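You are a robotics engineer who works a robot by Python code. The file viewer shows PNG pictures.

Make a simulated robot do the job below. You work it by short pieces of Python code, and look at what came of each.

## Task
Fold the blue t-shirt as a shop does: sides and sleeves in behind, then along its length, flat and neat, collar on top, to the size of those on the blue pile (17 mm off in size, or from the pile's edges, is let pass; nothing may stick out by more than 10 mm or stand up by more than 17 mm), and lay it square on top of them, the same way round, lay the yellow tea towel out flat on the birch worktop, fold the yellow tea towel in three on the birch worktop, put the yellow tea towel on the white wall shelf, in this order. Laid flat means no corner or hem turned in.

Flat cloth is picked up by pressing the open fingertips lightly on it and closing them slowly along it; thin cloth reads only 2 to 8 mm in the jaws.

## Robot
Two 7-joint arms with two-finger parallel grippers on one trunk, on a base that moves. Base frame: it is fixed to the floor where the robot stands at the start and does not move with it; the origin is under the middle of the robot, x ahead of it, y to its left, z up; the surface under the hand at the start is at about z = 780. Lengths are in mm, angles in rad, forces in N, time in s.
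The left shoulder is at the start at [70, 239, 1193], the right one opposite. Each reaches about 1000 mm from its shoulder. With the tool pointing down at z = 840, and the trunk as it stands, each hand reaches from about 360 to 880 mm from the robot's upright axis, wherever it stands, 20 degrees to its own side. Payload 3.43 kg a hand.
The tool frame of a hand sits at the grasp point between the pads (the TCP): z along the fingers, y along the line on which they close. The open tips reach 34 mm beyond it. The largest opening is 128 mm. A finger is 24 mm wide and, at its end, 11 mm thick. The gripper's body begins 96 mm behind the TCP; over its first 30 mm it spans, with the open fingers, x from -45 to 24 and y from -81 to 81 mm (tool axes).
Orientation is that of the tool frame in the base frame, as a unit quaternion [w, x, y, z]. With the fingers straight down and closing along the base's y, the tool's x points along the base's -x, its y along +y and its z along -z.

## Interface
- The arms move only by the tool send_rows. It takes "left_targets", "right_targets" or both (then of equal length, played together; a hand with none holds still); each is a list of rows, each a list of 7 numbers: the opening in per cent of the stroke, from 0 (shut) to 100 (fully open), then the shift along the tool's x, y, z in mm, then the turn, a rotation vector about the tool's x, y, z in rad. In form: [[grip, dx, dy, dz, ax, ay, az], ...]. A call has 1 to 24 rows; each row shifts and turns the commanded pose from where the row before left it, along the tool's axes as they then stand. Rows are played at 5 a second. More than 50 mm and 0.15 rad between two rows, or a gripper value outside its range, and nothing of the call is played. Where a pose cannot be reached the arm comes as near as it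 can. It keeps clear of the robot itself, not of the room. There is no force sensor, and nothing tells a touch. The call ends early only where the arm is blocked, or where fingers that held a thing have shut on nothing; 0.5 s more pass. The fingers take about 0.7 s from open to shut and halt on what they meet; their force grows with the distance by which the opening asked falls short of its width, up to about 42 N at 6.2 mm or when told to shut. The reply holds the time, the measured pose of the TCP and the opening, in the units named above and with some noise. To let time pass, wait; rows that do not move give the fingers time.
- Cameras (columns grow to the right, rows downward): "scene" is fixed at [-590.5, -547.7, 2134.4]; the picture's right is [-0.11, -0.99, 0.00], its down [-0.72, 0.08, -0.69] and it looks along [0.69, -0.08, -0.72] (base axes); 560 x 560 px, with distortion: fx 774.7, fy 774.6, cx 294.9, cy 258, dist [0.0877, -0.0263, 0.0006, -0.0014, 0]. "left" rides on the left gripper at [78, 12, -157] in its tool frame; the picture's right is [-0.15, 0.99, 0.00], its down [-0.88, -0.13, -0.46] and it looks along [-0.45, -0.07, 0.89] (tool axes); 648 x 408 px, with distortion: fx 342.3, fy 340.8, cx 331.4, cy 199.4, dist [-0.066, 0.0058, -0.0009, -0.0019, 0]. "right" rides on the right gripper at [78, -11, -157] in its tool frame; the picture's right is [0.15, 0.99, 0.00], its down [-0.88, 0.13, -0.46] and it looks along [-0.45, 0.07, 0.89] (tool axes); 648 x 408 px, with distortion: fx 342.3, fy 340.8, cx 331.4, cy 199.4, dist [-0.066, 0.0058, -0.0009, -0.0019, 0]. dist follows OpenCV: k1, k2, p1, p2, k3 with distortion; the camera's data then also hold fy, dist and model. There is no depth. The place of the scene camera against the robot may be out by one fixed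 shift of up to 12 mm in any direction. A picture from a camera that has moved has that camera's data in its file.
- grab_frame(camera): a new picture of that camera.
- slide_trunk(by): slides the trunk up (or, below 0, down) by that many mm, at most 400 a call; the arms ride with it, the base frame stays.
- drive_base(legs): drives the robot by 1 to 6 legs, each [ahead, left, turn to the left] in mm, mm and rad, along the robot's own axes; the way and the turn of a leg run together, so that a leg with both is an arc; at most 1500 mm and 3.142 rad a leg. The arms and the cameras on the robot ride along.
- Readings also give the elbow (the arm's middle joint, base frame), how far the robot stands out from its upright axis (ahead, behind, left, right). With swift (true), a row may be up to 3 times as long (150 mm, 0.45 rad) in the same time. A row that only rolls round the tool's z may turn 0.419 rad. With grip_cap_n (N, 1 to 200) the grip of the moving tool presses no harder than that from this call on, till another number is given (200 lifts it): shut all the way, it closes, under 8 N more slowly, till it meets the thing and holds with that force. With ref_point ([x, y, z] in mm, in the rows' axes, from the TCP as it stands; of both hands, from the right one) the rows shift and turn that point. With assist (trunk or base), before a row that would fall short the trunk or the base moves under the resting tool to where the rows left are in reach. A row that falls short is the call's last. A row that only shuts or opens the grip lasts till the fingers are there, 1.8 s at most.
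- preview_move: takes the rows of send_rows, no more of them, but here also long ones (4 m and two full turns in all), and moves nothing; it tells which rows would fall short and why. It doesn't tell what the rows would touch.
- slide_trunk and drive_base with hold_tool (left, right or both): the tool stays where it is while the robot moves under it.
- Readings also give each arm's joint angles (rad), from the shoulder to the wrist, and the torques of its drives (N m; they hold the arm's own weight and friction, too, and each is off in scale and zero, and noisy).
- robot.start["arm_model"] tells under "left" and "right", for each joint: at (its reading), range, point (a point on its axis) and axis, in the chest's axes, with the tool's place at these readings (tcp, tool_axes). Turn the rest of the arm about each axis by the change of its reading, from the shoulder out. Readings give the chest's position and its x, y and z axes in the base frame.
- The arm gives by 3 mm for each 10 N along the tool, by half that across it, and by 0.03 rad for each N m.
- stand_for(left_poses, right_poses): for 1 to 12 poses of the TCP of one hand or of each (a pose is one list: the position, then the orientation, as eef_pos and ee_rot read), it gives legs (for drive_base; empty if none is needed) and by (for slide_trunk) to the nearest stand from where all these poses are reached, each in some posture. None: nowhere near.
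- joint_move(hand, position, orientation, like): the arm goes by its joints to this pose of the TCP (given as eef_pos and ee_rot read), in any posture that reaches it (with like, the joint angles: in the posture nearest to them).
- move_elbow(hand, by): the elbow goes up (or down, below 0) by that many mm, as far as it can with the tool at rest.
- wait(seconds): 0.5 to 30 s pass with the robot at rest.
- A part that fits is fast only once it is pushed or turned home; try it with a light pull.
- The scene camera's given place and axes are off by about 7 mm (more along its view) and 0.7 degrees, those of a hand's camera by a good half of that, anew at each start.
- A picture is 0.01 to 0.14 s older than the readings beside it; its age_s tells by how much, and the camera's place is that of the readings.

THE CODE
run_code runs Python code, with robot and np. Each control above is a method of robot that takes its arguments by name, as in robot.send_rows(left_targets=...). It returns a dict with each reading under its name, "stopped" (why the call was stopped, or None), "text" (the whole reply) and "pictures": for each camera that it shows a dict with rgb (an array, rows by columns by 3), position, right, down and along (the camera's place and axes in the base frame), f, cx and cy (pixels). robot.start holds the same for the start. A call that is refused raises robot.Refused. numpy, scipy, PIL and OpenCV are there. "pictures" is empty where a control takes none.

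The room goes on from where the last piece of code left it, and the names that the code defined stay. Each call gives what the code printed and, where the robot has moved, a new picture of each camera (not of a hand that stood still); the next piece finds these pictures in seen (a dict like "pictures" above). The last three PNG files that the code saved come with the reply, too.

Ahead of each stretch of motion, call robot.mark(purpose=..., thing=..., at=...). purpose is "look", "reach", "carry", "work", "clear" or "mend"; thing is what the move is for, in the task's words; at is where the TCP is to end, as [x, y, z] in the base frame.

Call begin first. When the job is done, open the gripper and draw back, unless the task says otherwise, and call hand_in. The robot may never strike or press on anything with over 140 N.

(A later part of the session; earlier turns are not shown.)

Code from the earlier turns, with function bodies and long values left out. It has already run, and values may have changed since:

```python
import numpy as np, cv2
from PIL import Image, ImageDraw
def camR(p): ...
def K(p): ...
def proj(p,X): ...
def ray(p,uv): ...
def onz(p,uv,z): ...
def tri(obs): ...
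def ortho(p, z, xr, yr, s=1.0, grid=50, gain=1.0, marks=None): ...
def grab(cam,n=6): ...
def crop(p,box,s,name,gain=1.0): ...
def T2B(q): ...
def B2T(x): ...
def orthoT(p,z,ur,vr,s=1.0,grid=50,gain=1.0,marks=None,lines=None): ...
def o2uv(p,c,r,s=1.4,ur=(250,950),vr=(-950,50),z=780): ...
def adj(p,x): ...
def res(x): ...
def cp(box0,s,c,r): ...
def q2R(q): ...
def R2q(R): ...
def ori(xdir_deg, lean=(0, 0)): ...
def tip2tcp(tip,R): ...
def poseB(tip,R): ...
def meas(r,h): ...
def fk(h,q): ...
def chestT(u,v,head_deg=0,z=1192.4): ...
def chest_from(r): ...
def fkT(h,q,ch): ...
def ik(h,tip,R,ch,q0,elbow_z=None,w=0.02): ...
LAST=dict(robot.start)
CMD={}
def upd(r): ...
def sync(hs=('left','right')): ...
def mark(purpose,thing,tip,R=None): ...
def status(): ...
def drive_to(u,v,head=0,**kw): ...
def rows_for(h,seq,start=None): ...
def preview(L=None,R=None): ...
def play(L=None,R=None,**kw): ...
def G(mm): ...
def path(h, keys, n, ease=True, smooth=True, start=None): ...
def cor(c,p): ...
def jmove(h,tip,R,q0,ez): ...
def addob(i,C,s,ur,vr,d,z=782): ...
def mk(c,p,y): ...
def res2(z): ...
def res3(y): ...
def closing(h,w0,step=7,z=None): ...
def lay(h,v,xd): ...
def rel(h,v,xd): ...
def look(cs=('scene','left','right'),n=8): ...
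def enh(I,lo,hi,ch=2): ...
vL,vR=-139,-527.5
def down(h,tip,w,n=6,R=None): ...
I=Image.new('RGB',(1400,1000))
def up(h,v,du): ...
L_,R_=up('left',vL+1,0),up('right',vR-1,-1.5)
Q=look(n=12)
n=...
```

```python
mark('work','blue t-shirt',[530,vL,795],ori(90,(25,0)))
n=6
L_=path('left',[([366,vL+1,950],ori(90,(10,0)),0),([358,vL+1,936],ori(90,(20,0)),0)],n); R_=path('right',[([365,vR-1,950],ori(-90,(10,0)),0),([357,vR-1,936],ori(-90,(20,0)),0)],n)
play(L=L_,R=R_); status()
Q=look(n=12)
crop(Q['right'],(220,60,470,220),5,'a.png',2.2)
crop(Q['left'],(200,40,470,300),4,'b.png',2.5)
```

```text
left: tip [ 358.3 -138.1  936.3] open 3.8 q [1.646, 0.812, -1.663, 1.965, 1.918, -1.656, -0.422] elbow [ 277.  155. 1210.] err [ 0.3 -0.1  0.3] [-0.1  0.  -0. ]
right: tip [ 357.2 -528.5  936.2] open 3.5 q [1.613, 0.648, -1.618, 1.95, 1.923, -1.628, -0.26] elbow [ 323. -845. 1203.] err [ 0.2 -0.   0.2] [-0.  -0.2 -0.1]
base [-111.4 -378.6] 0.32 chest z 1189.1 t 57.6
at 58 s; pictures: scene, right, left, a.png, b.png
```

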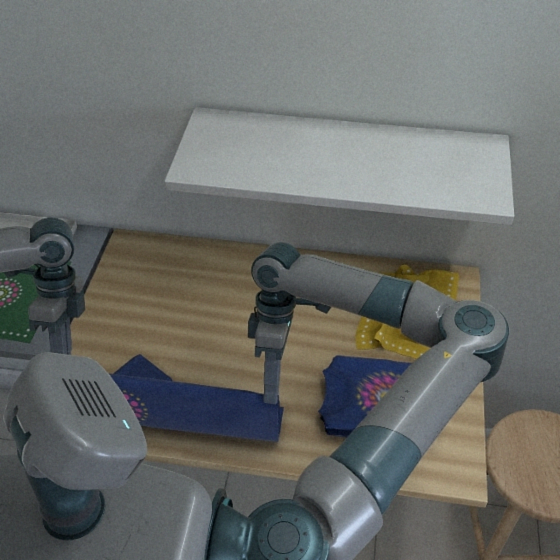

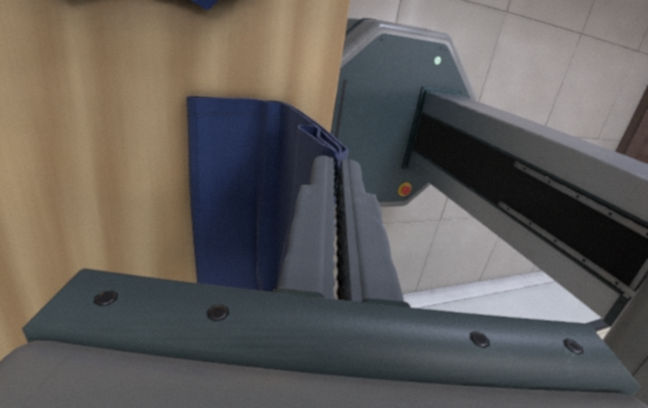

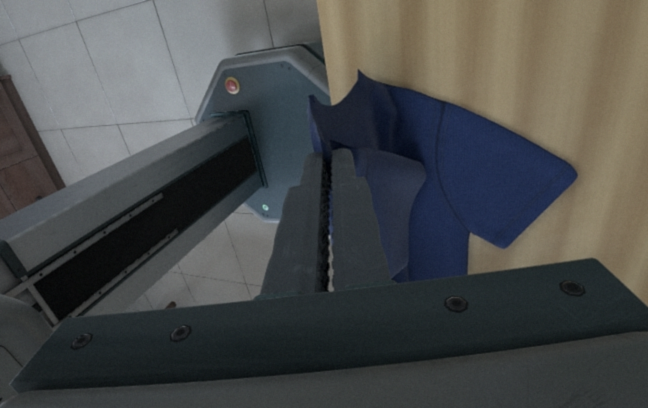

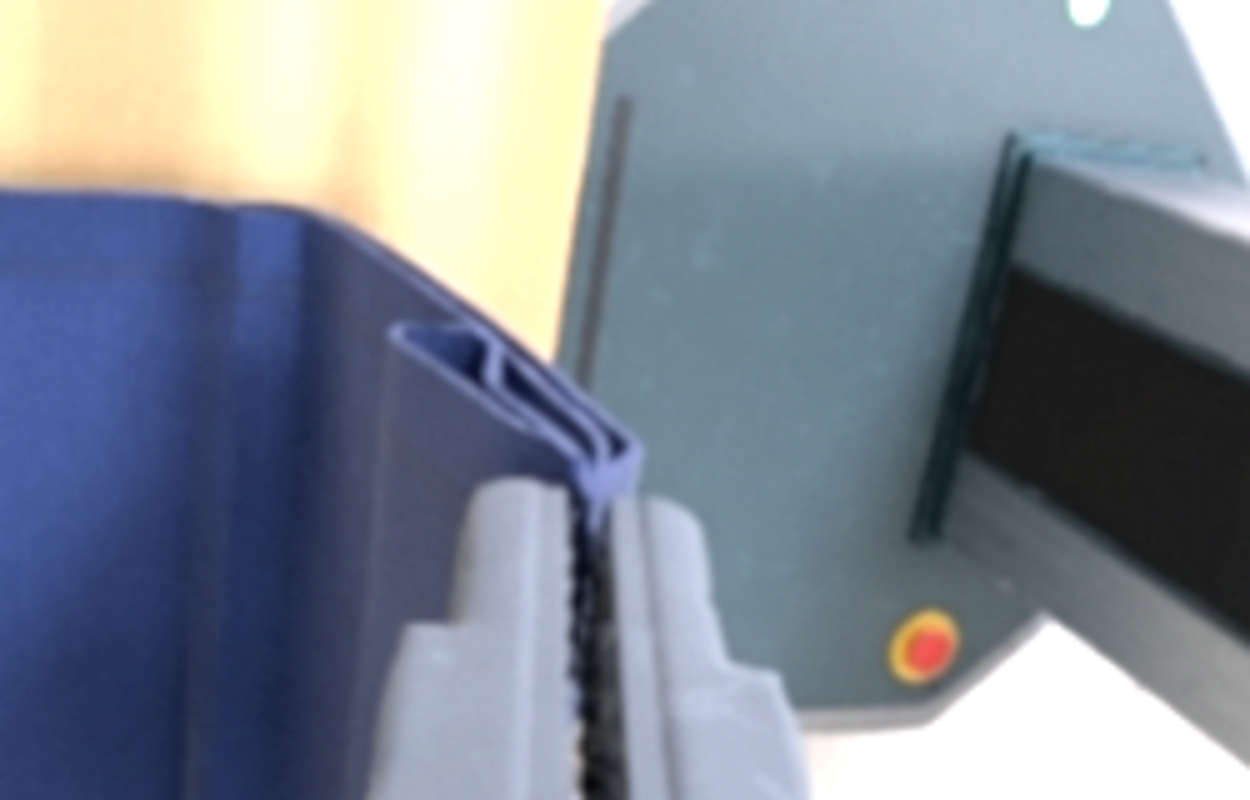

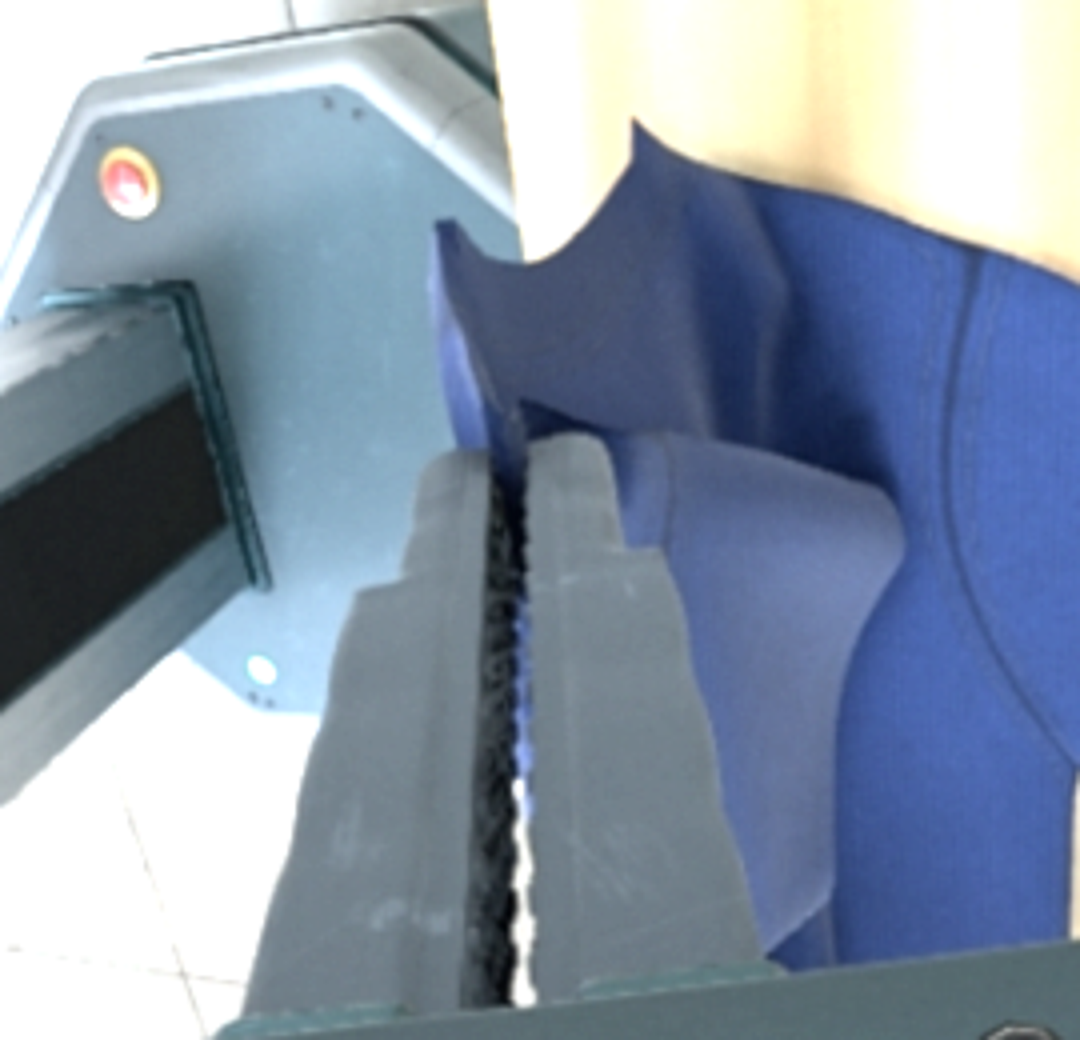

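```python
for n,(c,r) in dict(farTip=(890,495),farTip2=(903,540),farCuff=(832,895),farPit=(762,955),nearPit=(1078,765),crease=(790,290)).items():
    print(n,[B2T(onz(Q['left'],cp((200,40),4,c,r),zz)).round() for zz in(784,800,815,840,870)])
print('nearTip',B2T(onz(Q['left'],(578,176),784)),'flap corner',B2T(onz(Q['right'],(187,97),784)))
crop(Q['left'],(340,110,460,290),6,'b.png',3)
```

```text
farTip [array([ 392., -199.,  784.]), array([ 394., -192.,  800.]), array([ 396., -186.,  815.]), array([ 399., -175.,  840.]), array([ 403., -163.,  870.])]
farTip2 [array([ 395., -211.,  784.]), array([ 397., -204.,  800.]), array([ 399., -197.,  815.]), array([ 402., -186.,  840.]), array([ 405., -172.,  870.])]
farCuff [array([ 372., -329.,  784.]), array([ 375., -316.,  800.]), array([ 378., -304.,  815.]), array([ 383., -283.,  840.]), array([ 388., -259.,  870.])]
farPit [array([ 349., -356.,  784.]), array([ 353., -342.,  800.]), array([ 357., -328.,  815.]), array([ 364., -306.,  840.]), array([ 371., -279.,  870.])]
nearPit [array([ 440., -277.,  784.]), array([ 440., -266.,  800.]), array([ 439., -256.,  815.]), array([ 439., -240.,  840.]), array([ 438., -220.,  870.])]
crease [array([ 370., -145.,  784.]), array([ 374., -141.,  800.]), array([ 376., -137.,  815.]), array([ 381., -131.,  840.]), array([ 387., -123.,  870.])]
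nearTip [ 531.9  -211.05  784.  ] flap corner [ 441.75 -537.32  784.  ]
at 58 s; pictures: b.png
```

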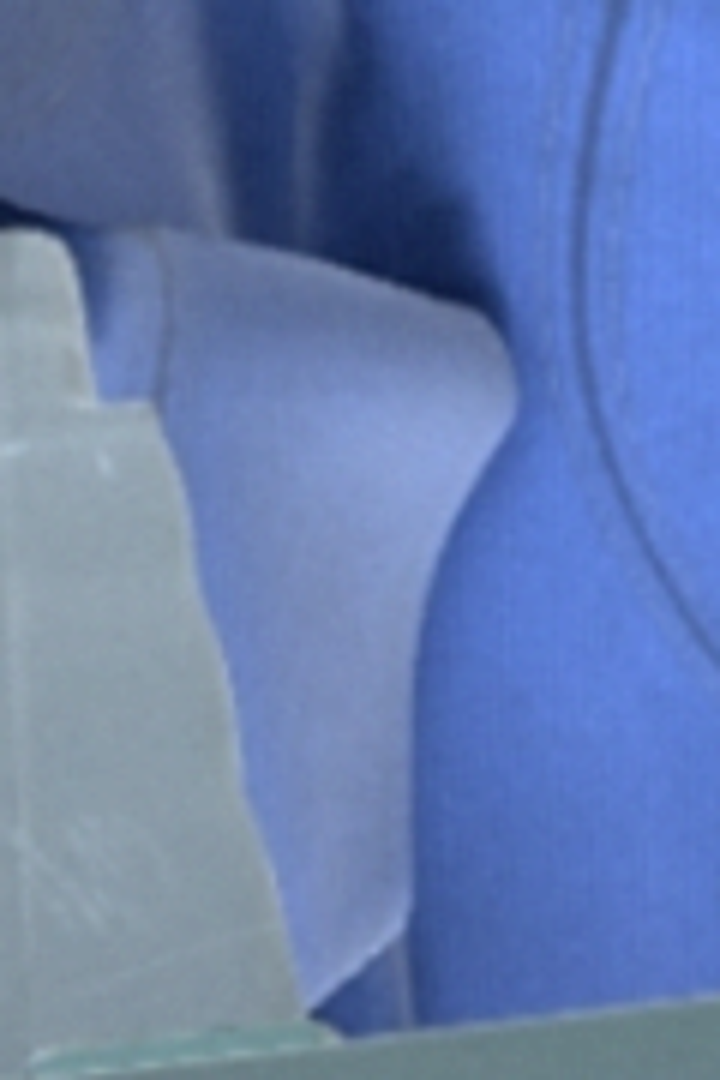

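```python
n=15
def cl(h,v,xd,du): return path(h,[([378+du,v,931],ori(xd,(22,0)),0),([412+du,v,927],ori(xd,(25,0)),0),([452+du,v,909],None,0),([492+du,v,869],None,0),([520+du,v,821],None,0),([529.5+du,v,795.5],None,0)],n)
L_,R_=cl('left',vL+1,90,0),cl('right',vR-1,-90,-1.5); print(preview(L_,R_))
play(L=L_,R=R_); status()
Q=look(n=12)
orthoT(Q['scene'],788,(300,800),(-700,-50),2,gain=1.8).save('a.png')
I=Image.new('RGB',(1400,1000))
I.paste(orthoT(Q['left'],788,(300,800),(-400,-50),2,gain=1.8),(0,0)); I.paste(orthoT(Q['right'],788,(300,800),(-650,-300),2,gain=1.8),(700,0)); I.save('b.png')
```

```text
every row is in reach
left: tip [ 529.9 -137.8  795.7] open 3.8 q [1.426, 0.452, -1.724, 1.059, 1.812, -1.676, -0.974] elbow [ 354.   25. 1129.] err [0.4 0.2 0.2] [-0.2  0.1  0. ]
right: tip [ 527.9 -528.4  795.8] open 3.5 q [1.407, 0.337, -1.682, 1.051, 1.801, -1.677, -0.852] elbow [ 371. -724. 1120.] err [-0.1  0.1  0.3] [-0.2 -0.1 -0.2]
base [-111.4 -378.6] 0.32 chest z 1190.7 t 61.6
at 62 s; pictures: scene, right, left, a.png, b.png
```

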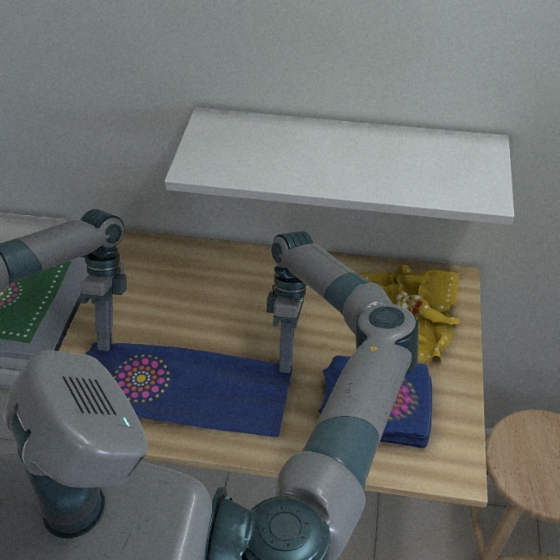

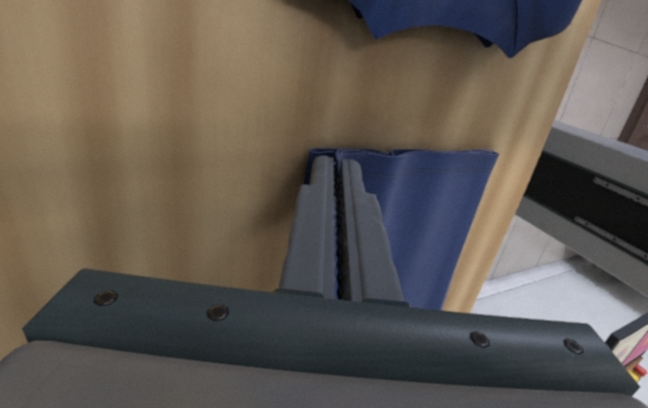

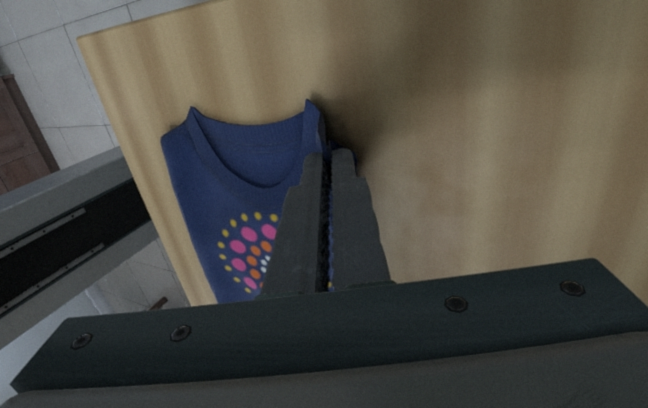

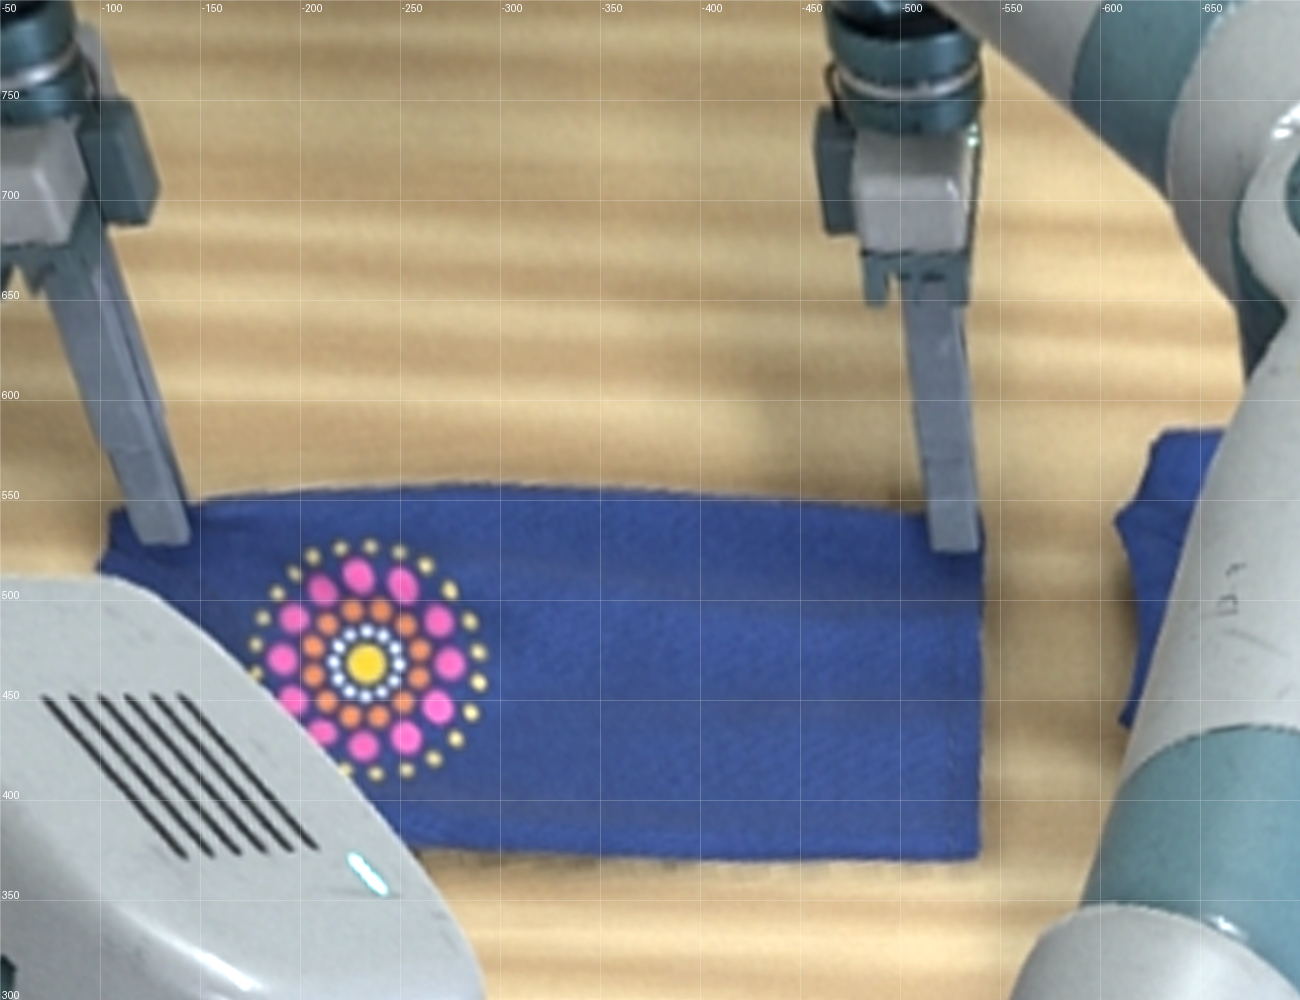

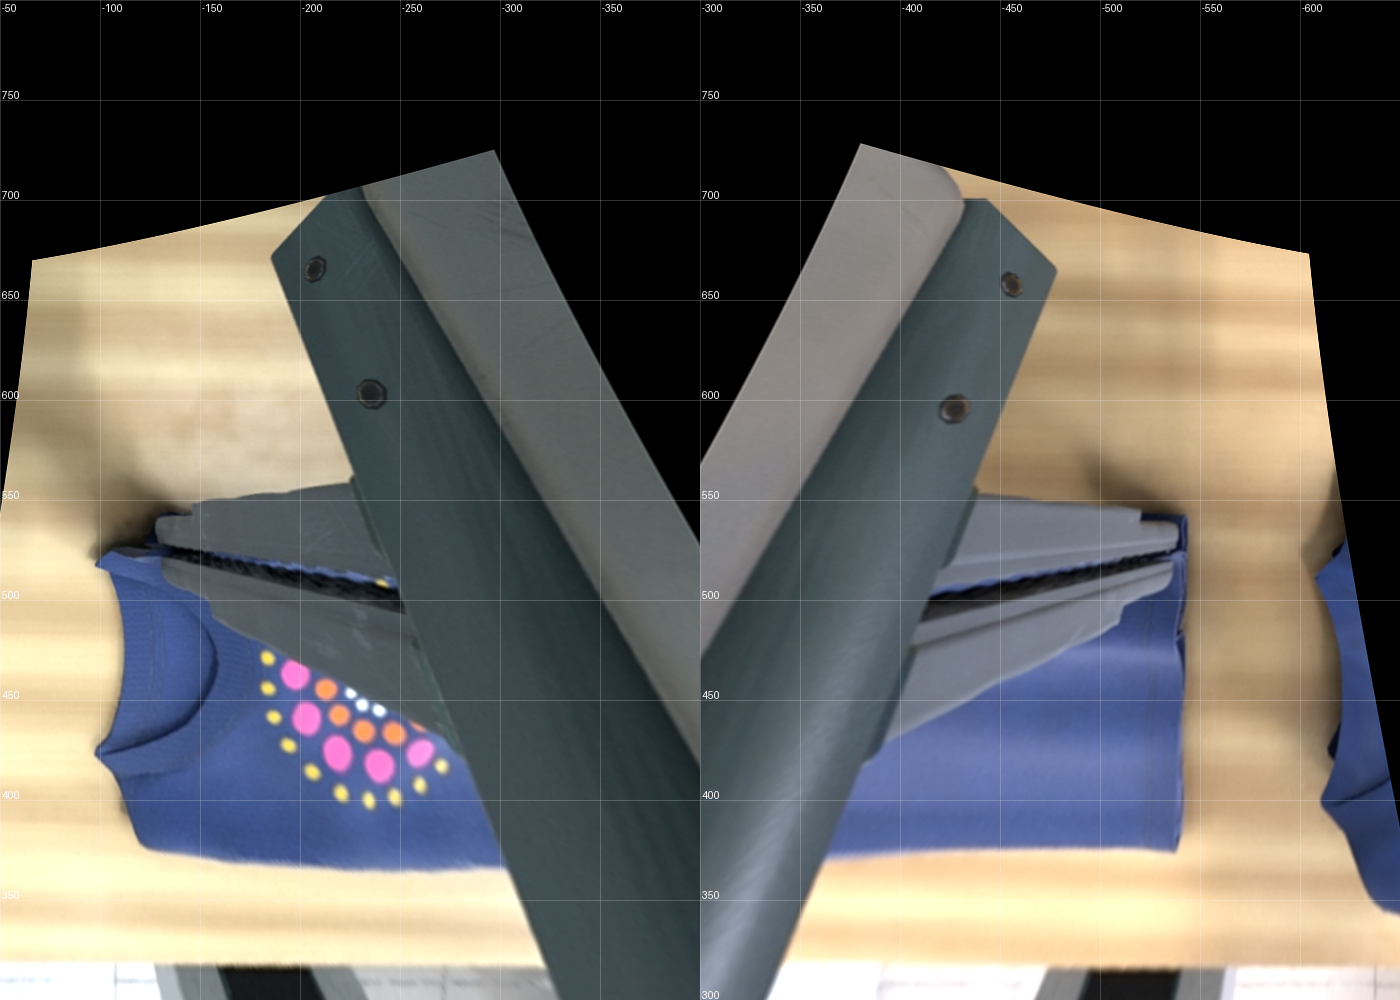

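```python
mark('clear','blue t-shirt',[541,vL,825],ori(90,(25,0)))
def rel2(h):
    t,R=CMD[h]
    return [(t+[.5,0,1],R,G(14)),(t+[2,0,3],R,G(26)),(t+[6,0,11],R,G(32)),(t+[11,0,27],R,G(34))]
play(L=rel2('left'),R=rel2('right'))
mark('reach','blue t-shirt',[530,-329,785])
n=8
play(L=path('left',[([535,vL-5,850],ori(88,(14,0)),G(40)),([520,vL-30,895],ori(70,(0,0)),G(50))],n),R=path('right',[([530,vR,850],ori(-92,(14,0)),G(40)),([470,vR+10,895],ori(-110,(0,0)),G(50))],n))
status()
Q=look(n=16)
orthoT(Q['scene'],790,(300,650),(-700,-50),2,gain=1.8).save('a.png')
I=Image.new('RGB',(1400,700))
I.paste(orthoT(Q['left'],790,(300,650),(-400,-50),2,gain=1.8),(0,0)); I.paste(orthoT(Q['right'],790,(300,650),(-650,-300),2,gain=1.8),(700,0)); I.save('b.png')
```

```text
left: tip [ 519.9 -169.1  894.6] open 49.8 q [1.613, 0.658, -1.698, 1.707, 1.587, -1.466, -0.874] elbow [ 318.  103. 1203.] err [-0.1 -0.1 -0.4] [0.1 0.1 0.2]
right: tip [ 469.7 -517.3  894.7] open 48.5 q [1.6, 0.6, -1.679, 1.869, 1.562, -1.477, 0.051] elbow [ 334. -827. 1200.] err [-0.3  0.2 -0.3] [-0.1 -0.1 -0. ]
base [-111.4 -378.6] 0.32 chest z 1191.4 t 65.5
at 66 s; pictures: scene, right, left, a.png, b.png
```

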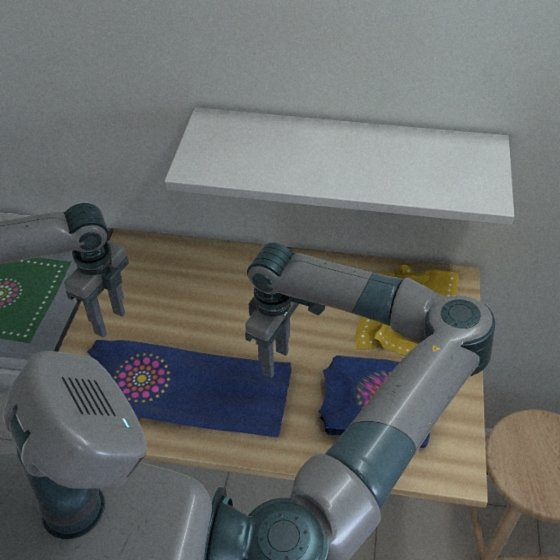

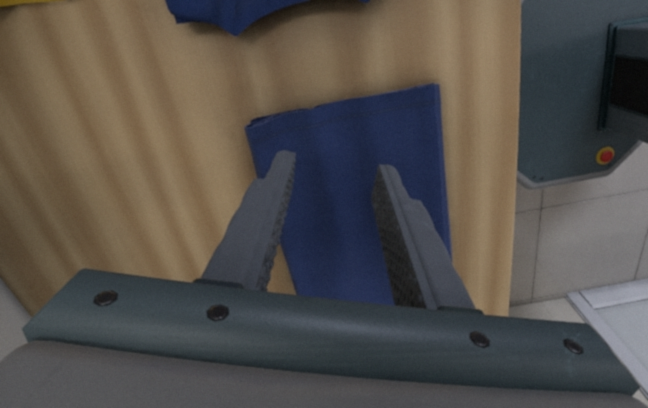

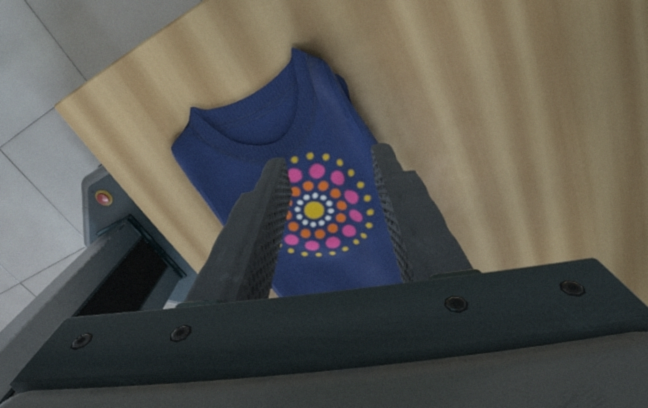

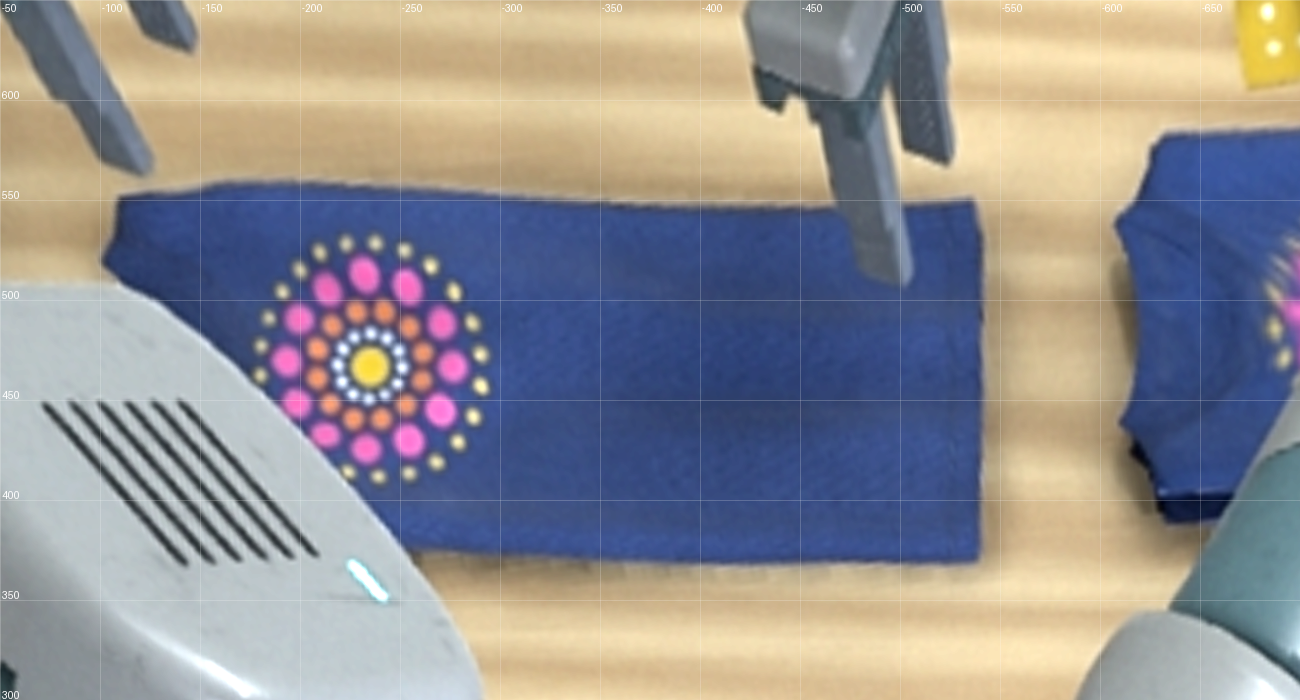

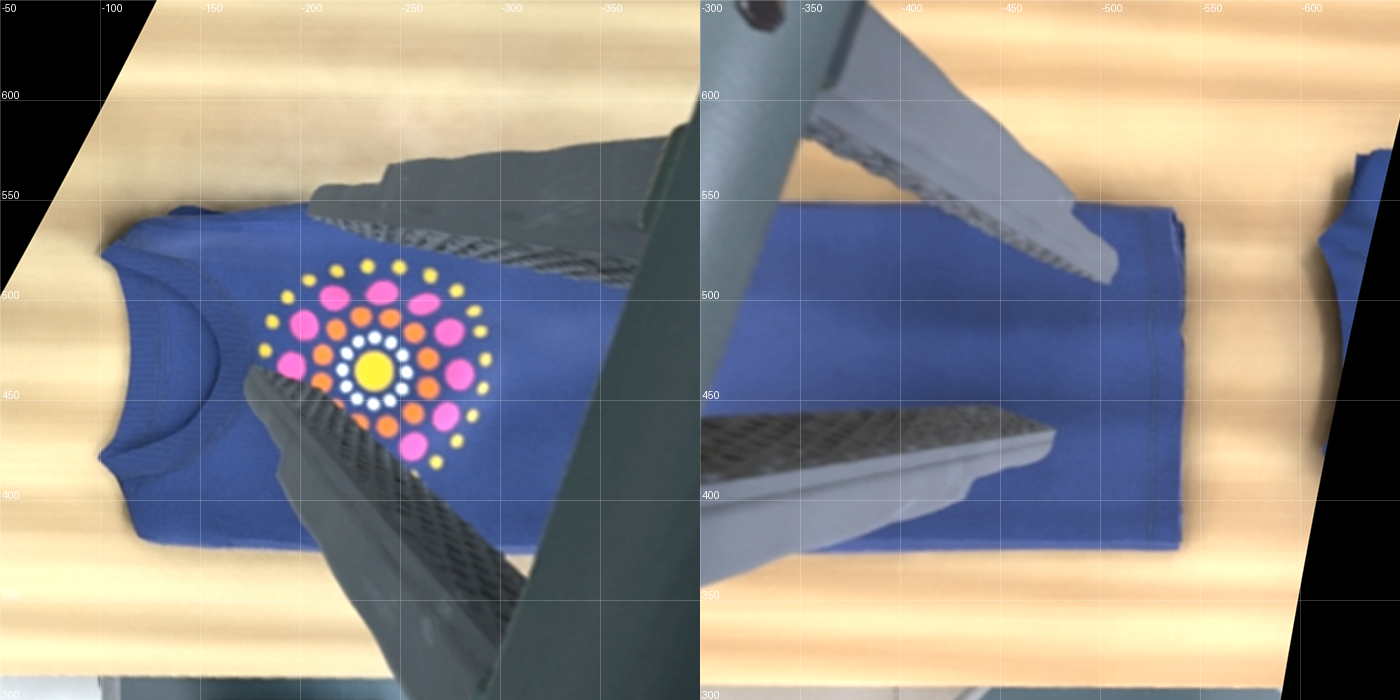

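```python
src6=r'''
def body_pts(h,q,ch):
    p,R,P=fkT(h,q,ch); out=[]
    def seg(a,b,r,n=6):
        for t in np.linspace(0,1,n): out.append((*(a+(b-a)*t),r))
    seg(P[1],P[3],62); seg(P[3],P[4],58,3); seg(P[4],P[5],46); out.append((*P[5],52)); seg(P[5],p-R[:,2]*170,42,3)
    for y in np.linspace(-55,55,5):
        for zz in(-115,-140): out.append((*(p+R@[-10,y,zz]),36))
    out.append((*(p+R@[80,12 if h=='left' else -12,-168]),26))
    seg(p+R@[0,0,22],p+R@[0,0,-90],14,5)
    return np.array(out)
def dbox(P,lo,hi): return (np.linalg.norm(np.maximum(np.maximum(np.array(lo)-P[:,:3],P[:,:3]-np.array(hi)),0),axis=1)-P[:,3]).min()
SHELF=([661,-935,1145],[912,-276,1168])
def check(L=None,R=None,ch=None,q0=None,verbose=True,step=2):
    ch=ch or chest_from(LAST); q={h:np.array(LAST[h+'_joint angles']) for h in('left','right')} if q0 is None else dict(q0)
    S_={'left':L,'right':R}; n=max(len(s) for s in S_.values() if s); m=dict(arms=1e9,shelfL=1e9,shelfR=1e9,wall=1e9,err=0)
    for i in sorted(set(list(range(0,n,step))+[n-1])):
        B={}
        for h in q:
            if S_[h]:
                t,Rm,g=S_[h][min(i,len(S_[h])-1)]; q[h],e,P=ik(h,t,Rm,ch,q[h],w=0.3); m['err']=max(m['err'],e)
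            B[h]=body_pts(h,q[h],ch)
        D=np.linalg.norm(B['left'][:,None,:3]-B['right'][None,:,:3],axis=2)-B['left'][:,None,3]-B['right'][None,:,3]
        m['arms']=min(m['arms'],D.min()); m['shelfL']=min(m['shelfL'],dbox(B['left'],*SHELF)); m['shelfR']=min(m['shelfR'],dbox(B['right'],*SHELF))
        m['wall']=min(m['wall'],min((907-b[:,0]-b[:,3]).min() for b in B.values()))
    if verbose: print({k:round(float(v)) for k,v in m.items()},{h:q[h].round(2).tolist() for h in q})
    return q
'''
exec(src6); open('lib.py','a').write(src6)
vF=-329; RL=ori(0,(-6,0)); RR_=ori(180,(-12,0))
n=14
L_=path('left',[([535,-290,870],ori(10,(-5,0)),G(56)),([532,vF,825],RL,G(56)),([532,vF,798],RL,G(56))],n)
R_=path('right',[([400,-370,875],ori(-170,(-11,0)),G(56)),([394,vF,825],RR_,G(56)),([394,vF,798],RR_,G(56))],n)
q=check(L_,R_); print(preview(L_,R_))
L2=path('left',[([554,-380,1000],RL,0)],8,start=L_[-1]);R2=path('right',[([416,-380,1000],RR_,0)],8,start=R_[-1])
q=check(L2,R2,q0=q); print(preview(L_+L2,R_+R2))
ch2=chestT(-110,-680)
L3=path('left',[([554,-810,830],ori(0,(-6,-25)),0)],8,start=([554,-680,1000],RL,0));R3=path('right',[([416,-810,830],ori(180,(-12,-25)),0)],8,start=([416,-680,1000],RR_,0))
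q=check(L3,R3,q0=q,ch=ch2)
```

```text
{'arms': 61, 'shelfL': 65, 'shelfR': 125, 'wall': 282, 'err': 0} {'left': [1.48, 0.32, -1.78, 1.57, 1.38, -1.3, -1.85], 'right': [1.38, 0.19, -1.73, 1.96, 1.12, -1.52, 1.81]}
every row is in reach
{'arms': 59, 'shelfL': 31, 'shelfR': 209, 'wall': 269, 'err': 0} {'left': [1.74, 0.21, -1.62, 1.44, 1.64, -1.54, -1.91], 'right': [1.67, 0.33, -1.48, 2.03, 1.5, -1.67, 1.7]}
every row is in reach
{'arms': 29, 'shelfL': 22, 'shelfR': 224, 'wall': 268, 'err': 5} {'left': [1.36, -0.4, -1.57, 0.66, 1.08, -1.77, -2.1], 'right': [1.23, 0.9, -1.52, 2.17, 1.2, -1.03, 1.29]}
at 66 s; pictures: scene
```

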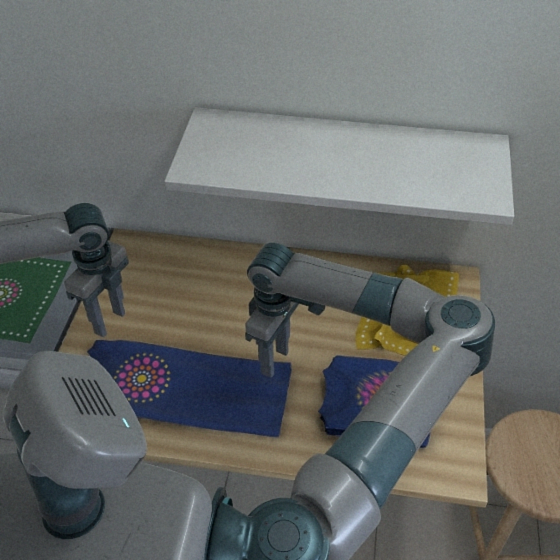

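```python
mark('reach','blue t-shirt',[532,vF,783],RL)
RR_=ori(180,(-10,0))
R_=path('right',[([400,-370,875],ori(-170,(-9,0)),G(56)),([394,vF,825],RR_,G(56)),([394,vF,798],RR_,G(56))],n)
L_+= [(np.array([532,vF,zz]),RL,G(56)) for zz in(791,786,782.8)]
R_+= [(np.array([394,vF,zz]),RR_,G(56)) for zz in(792,787,784.0)]
play(L=L_,R=R_); status(); print(LAST['left_joint torques'],LAST['right_joint torques'])
```

```text
left: tip [ 531.6 -328.7  785.8] open 55.8 q [1.47, 0.323, -1.789, 1.578, 1.361, -1.293, -1.841] elbow [ 373.  -27. 1143.] err [-0.4  0.3  3. ] [ 0.1 -0.  -0.1]
right: tip [ 392.8 -328.7  786.5] open 54.6 q [1.4, 0.188, -1.768, 1.934, 1.154, -1.457, 1.805] elbow [ 381. -661. 1113.] err [-1.2  0.3  2.5] [ 0.1 -0.   0.2]
base [-111.4 -378.6] 0.32 chest z 1191.5 t 69.2
[22.73, 0.77, 7.85, -0.35, -0.06, 0.41, 0.2] [22.71, -1.1, 5.56, 0.96, 0.06, -0.04, 0.03]
at 70 s; pictures: scene, right, left
```

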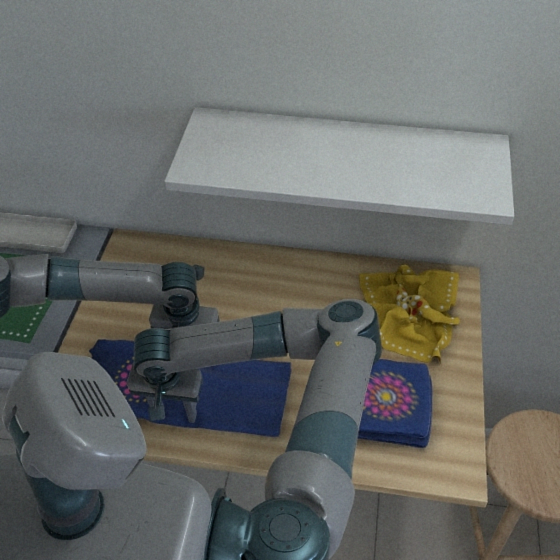

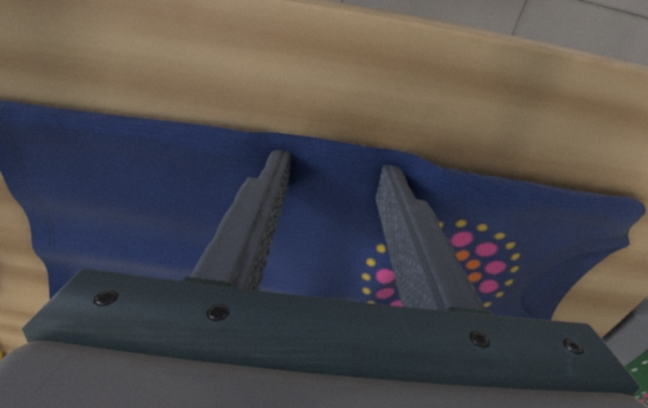

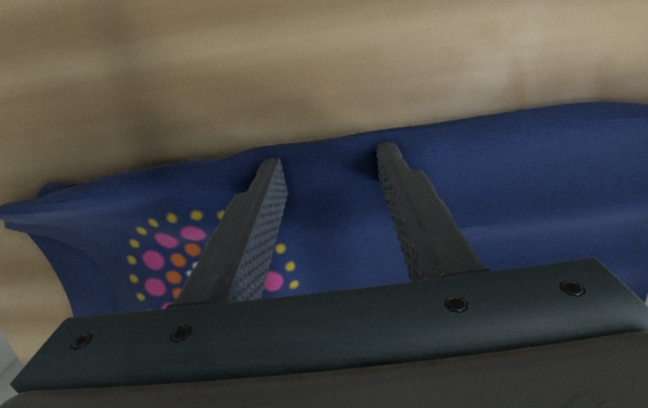

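```python
Q=look(n=12); crop(Q['left'],(0,100,330,330),4,'a.png',2.5)
play(L=closing('left',56,9),R=closing('right',55,9)); status()
Q=look(n=12)
crop(Q['left'],(0,70,648,330),2.2,'b.png',2.4); crop(Q['right'],(0,70,648,330),2.2,'c.png',2.0)
```

```text
left: tip [ 532.4 -328.6  785.9] open 7.7 q [1.468, 0.325, -1.787, 1.578, 1.356, -1.292, -1.843] elbow [ 373.  -27. 1142.] err [0.4 0.4 3.1] [ 0.  -0.4 -0.3]
right: tip [ 392.7 -328.6  786.3] open 6.2 q [1.4, 0.187, -1.768, 1.932, 1.152, -1.459, 1.806] elbow [ 381. -660. 1112.] err [-1.3  0.4  2.3] [ 0.1 -0.   0.1]
base [-111.4 -378.6] 0.32 chest z 1191.3 t 72.4
at 73 s; pictures: scene, right, left, a.png, b.png, c.png
```

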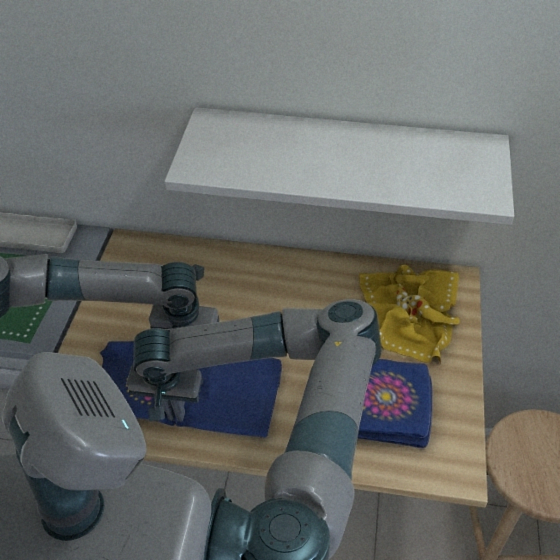

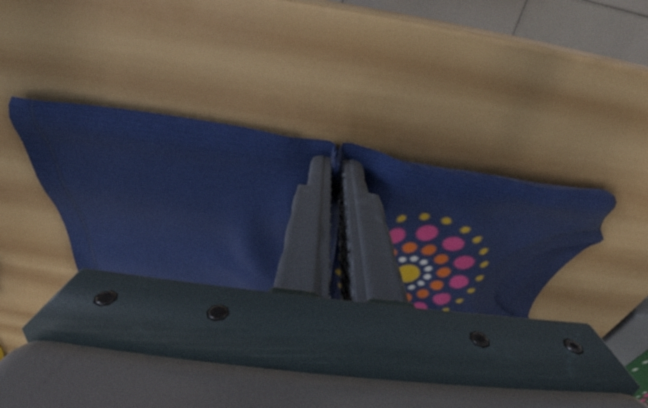

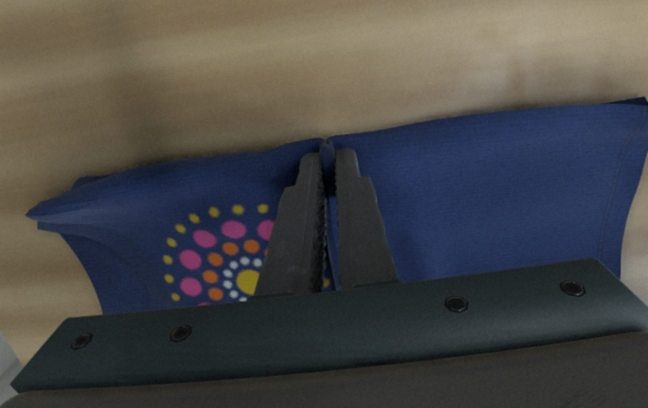

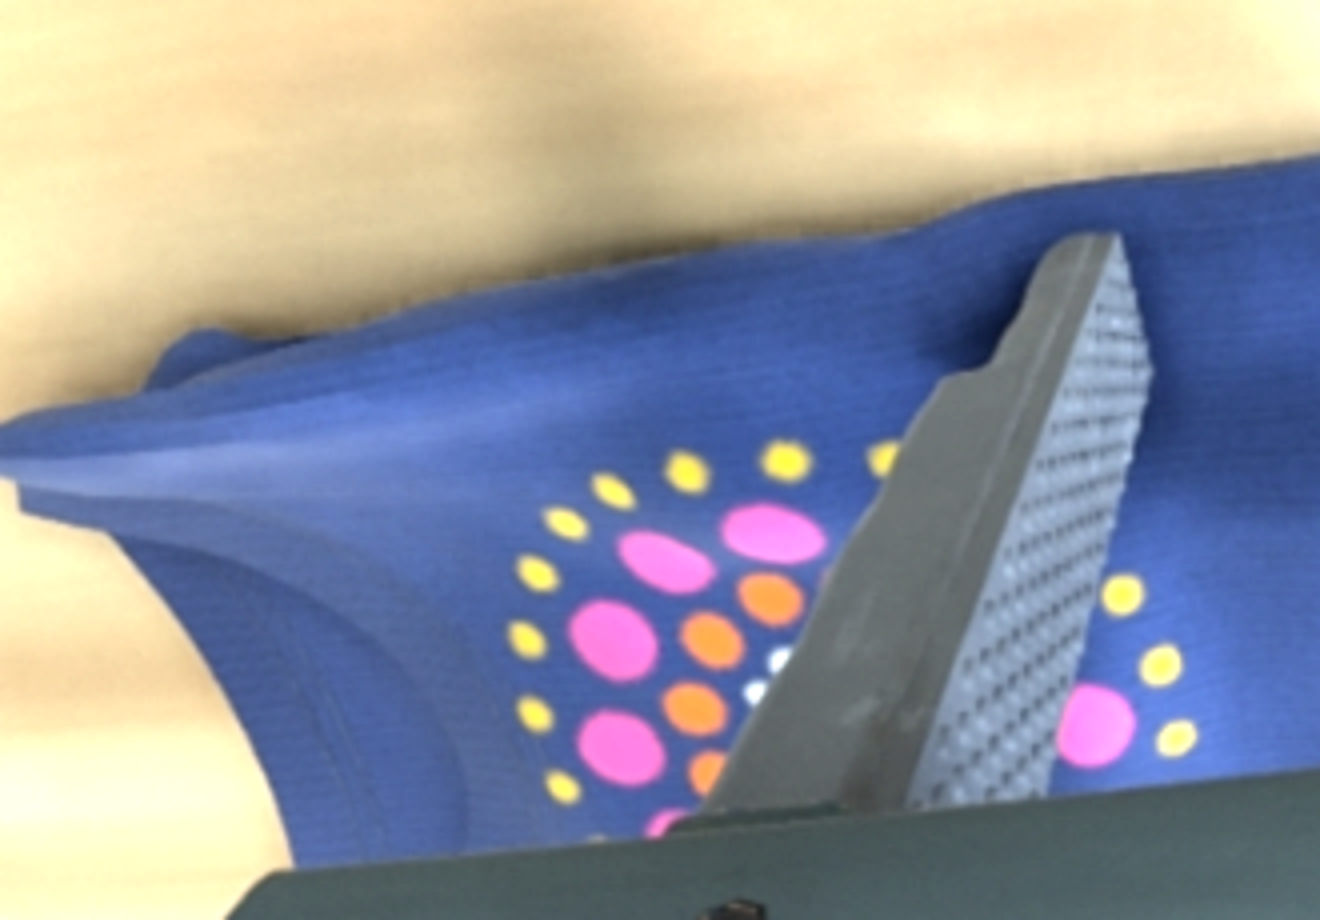

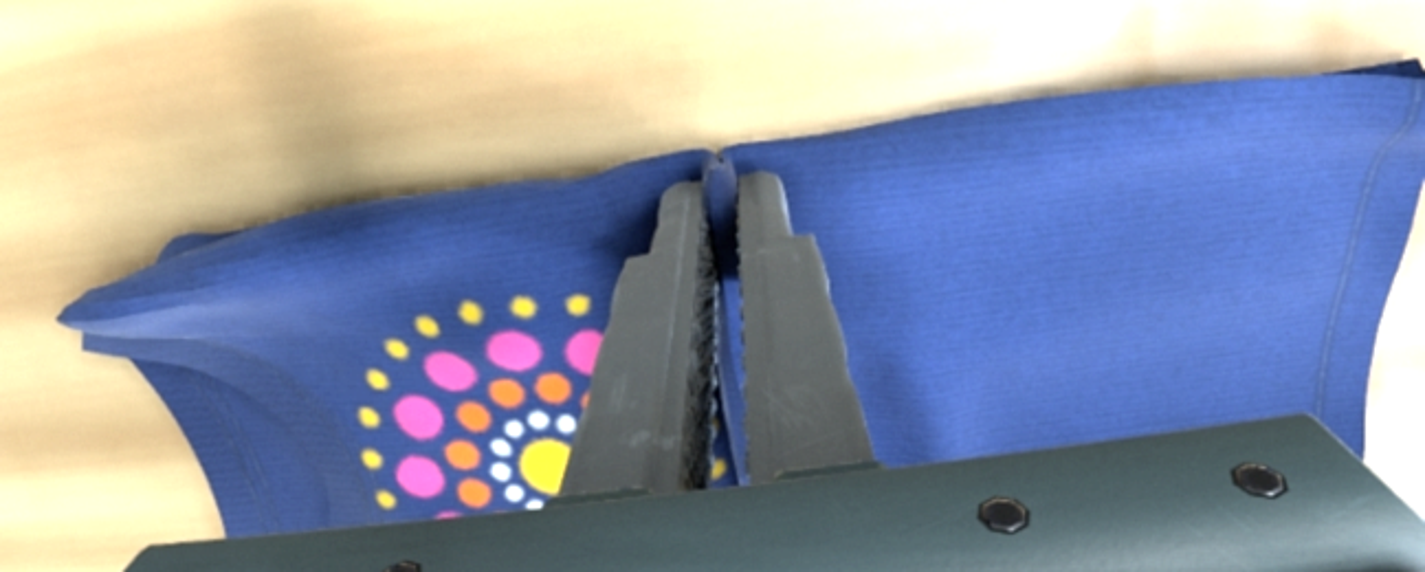

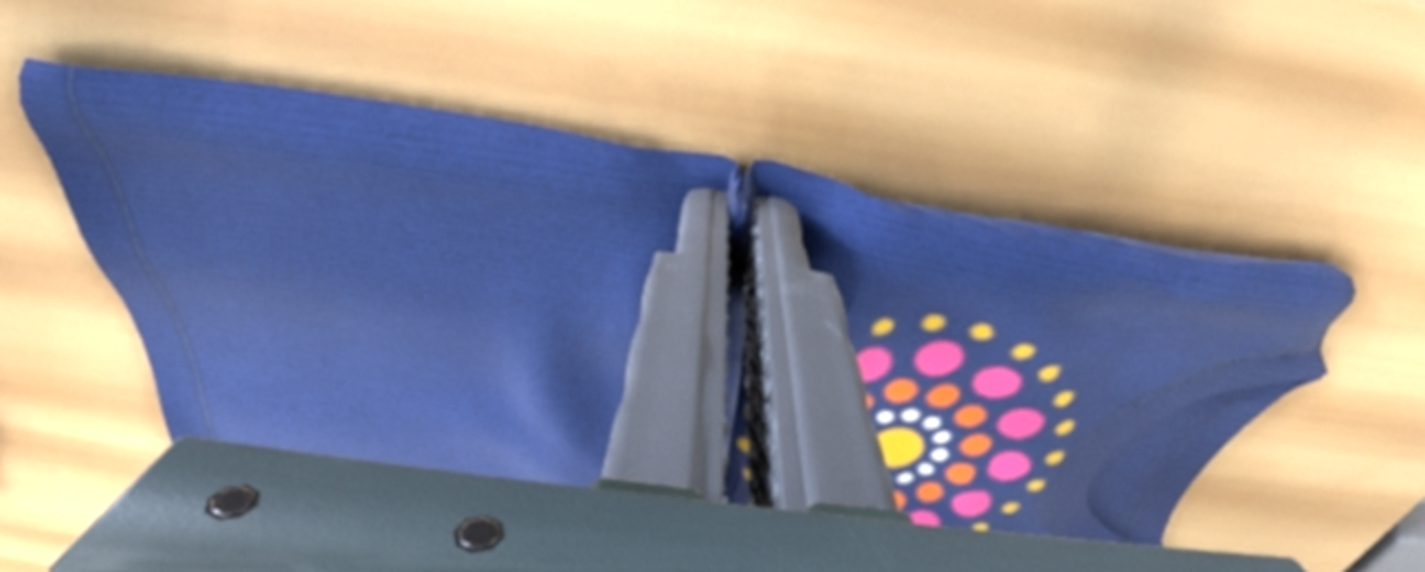

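```python
mark('work','blue t-shirt',[532,-240,1000],RL)
n=17
def up3(h,u): return path(h,[([u,-322,825],None,0),([u,-282,915],None,0),([u,-240,1000],None,0)],n)
L_,R_=up3('left',532.5),up3('right',392.5); check(L_,R_); print(preview(L_,R_))
play(L=L_,R=R_); status()
Q=look(n=12)
crop(Q['left'],(200,60,460,260),4.5,'b.png',2.4); crop(Q['right'],(200,60,460,260),4.5,'c.png',2.2); crop(Q['scene'],(40,230,260,450),5,'a.png',2)
```

```text
{'arms': 49, 'shelfL': 44, 'shelfR': 205, 'wall': 290, 'err': 0} {'left': [1.76, 0.53, -1.64, 1.69, 1.64, -1.53, -1.98], 'right': [1.69, -0.01, -1.5, 1.77, 1.53, -1.66, 1.78]}
every row is in reach
left: tip [ 532.4 -239.   999.5] open 7.7 q [1.756, 0.534, -1.63, 1.712, 1.634, -1.545, -1.972] elbow [ 339.   57. 1262.] err [-0.1  1.  -0.5] [ 0.1  0.1 -0.1]
right: tip [ 392.5 -240.1  999.7] open 6.2 q [1.695, -0.01, -1.494, 1.782, 1.532, -1.66, 1.791] elbow [ 386. -575. 1248.] err [-0.  -0.1 -0.3] [-0.1  0.   0. ]
base [-111.4 -378.6] 0.32 chest z 1192.3 t 77.3
at 78 s; pictures: scene, right, left, b.png, c.png, a.png
```

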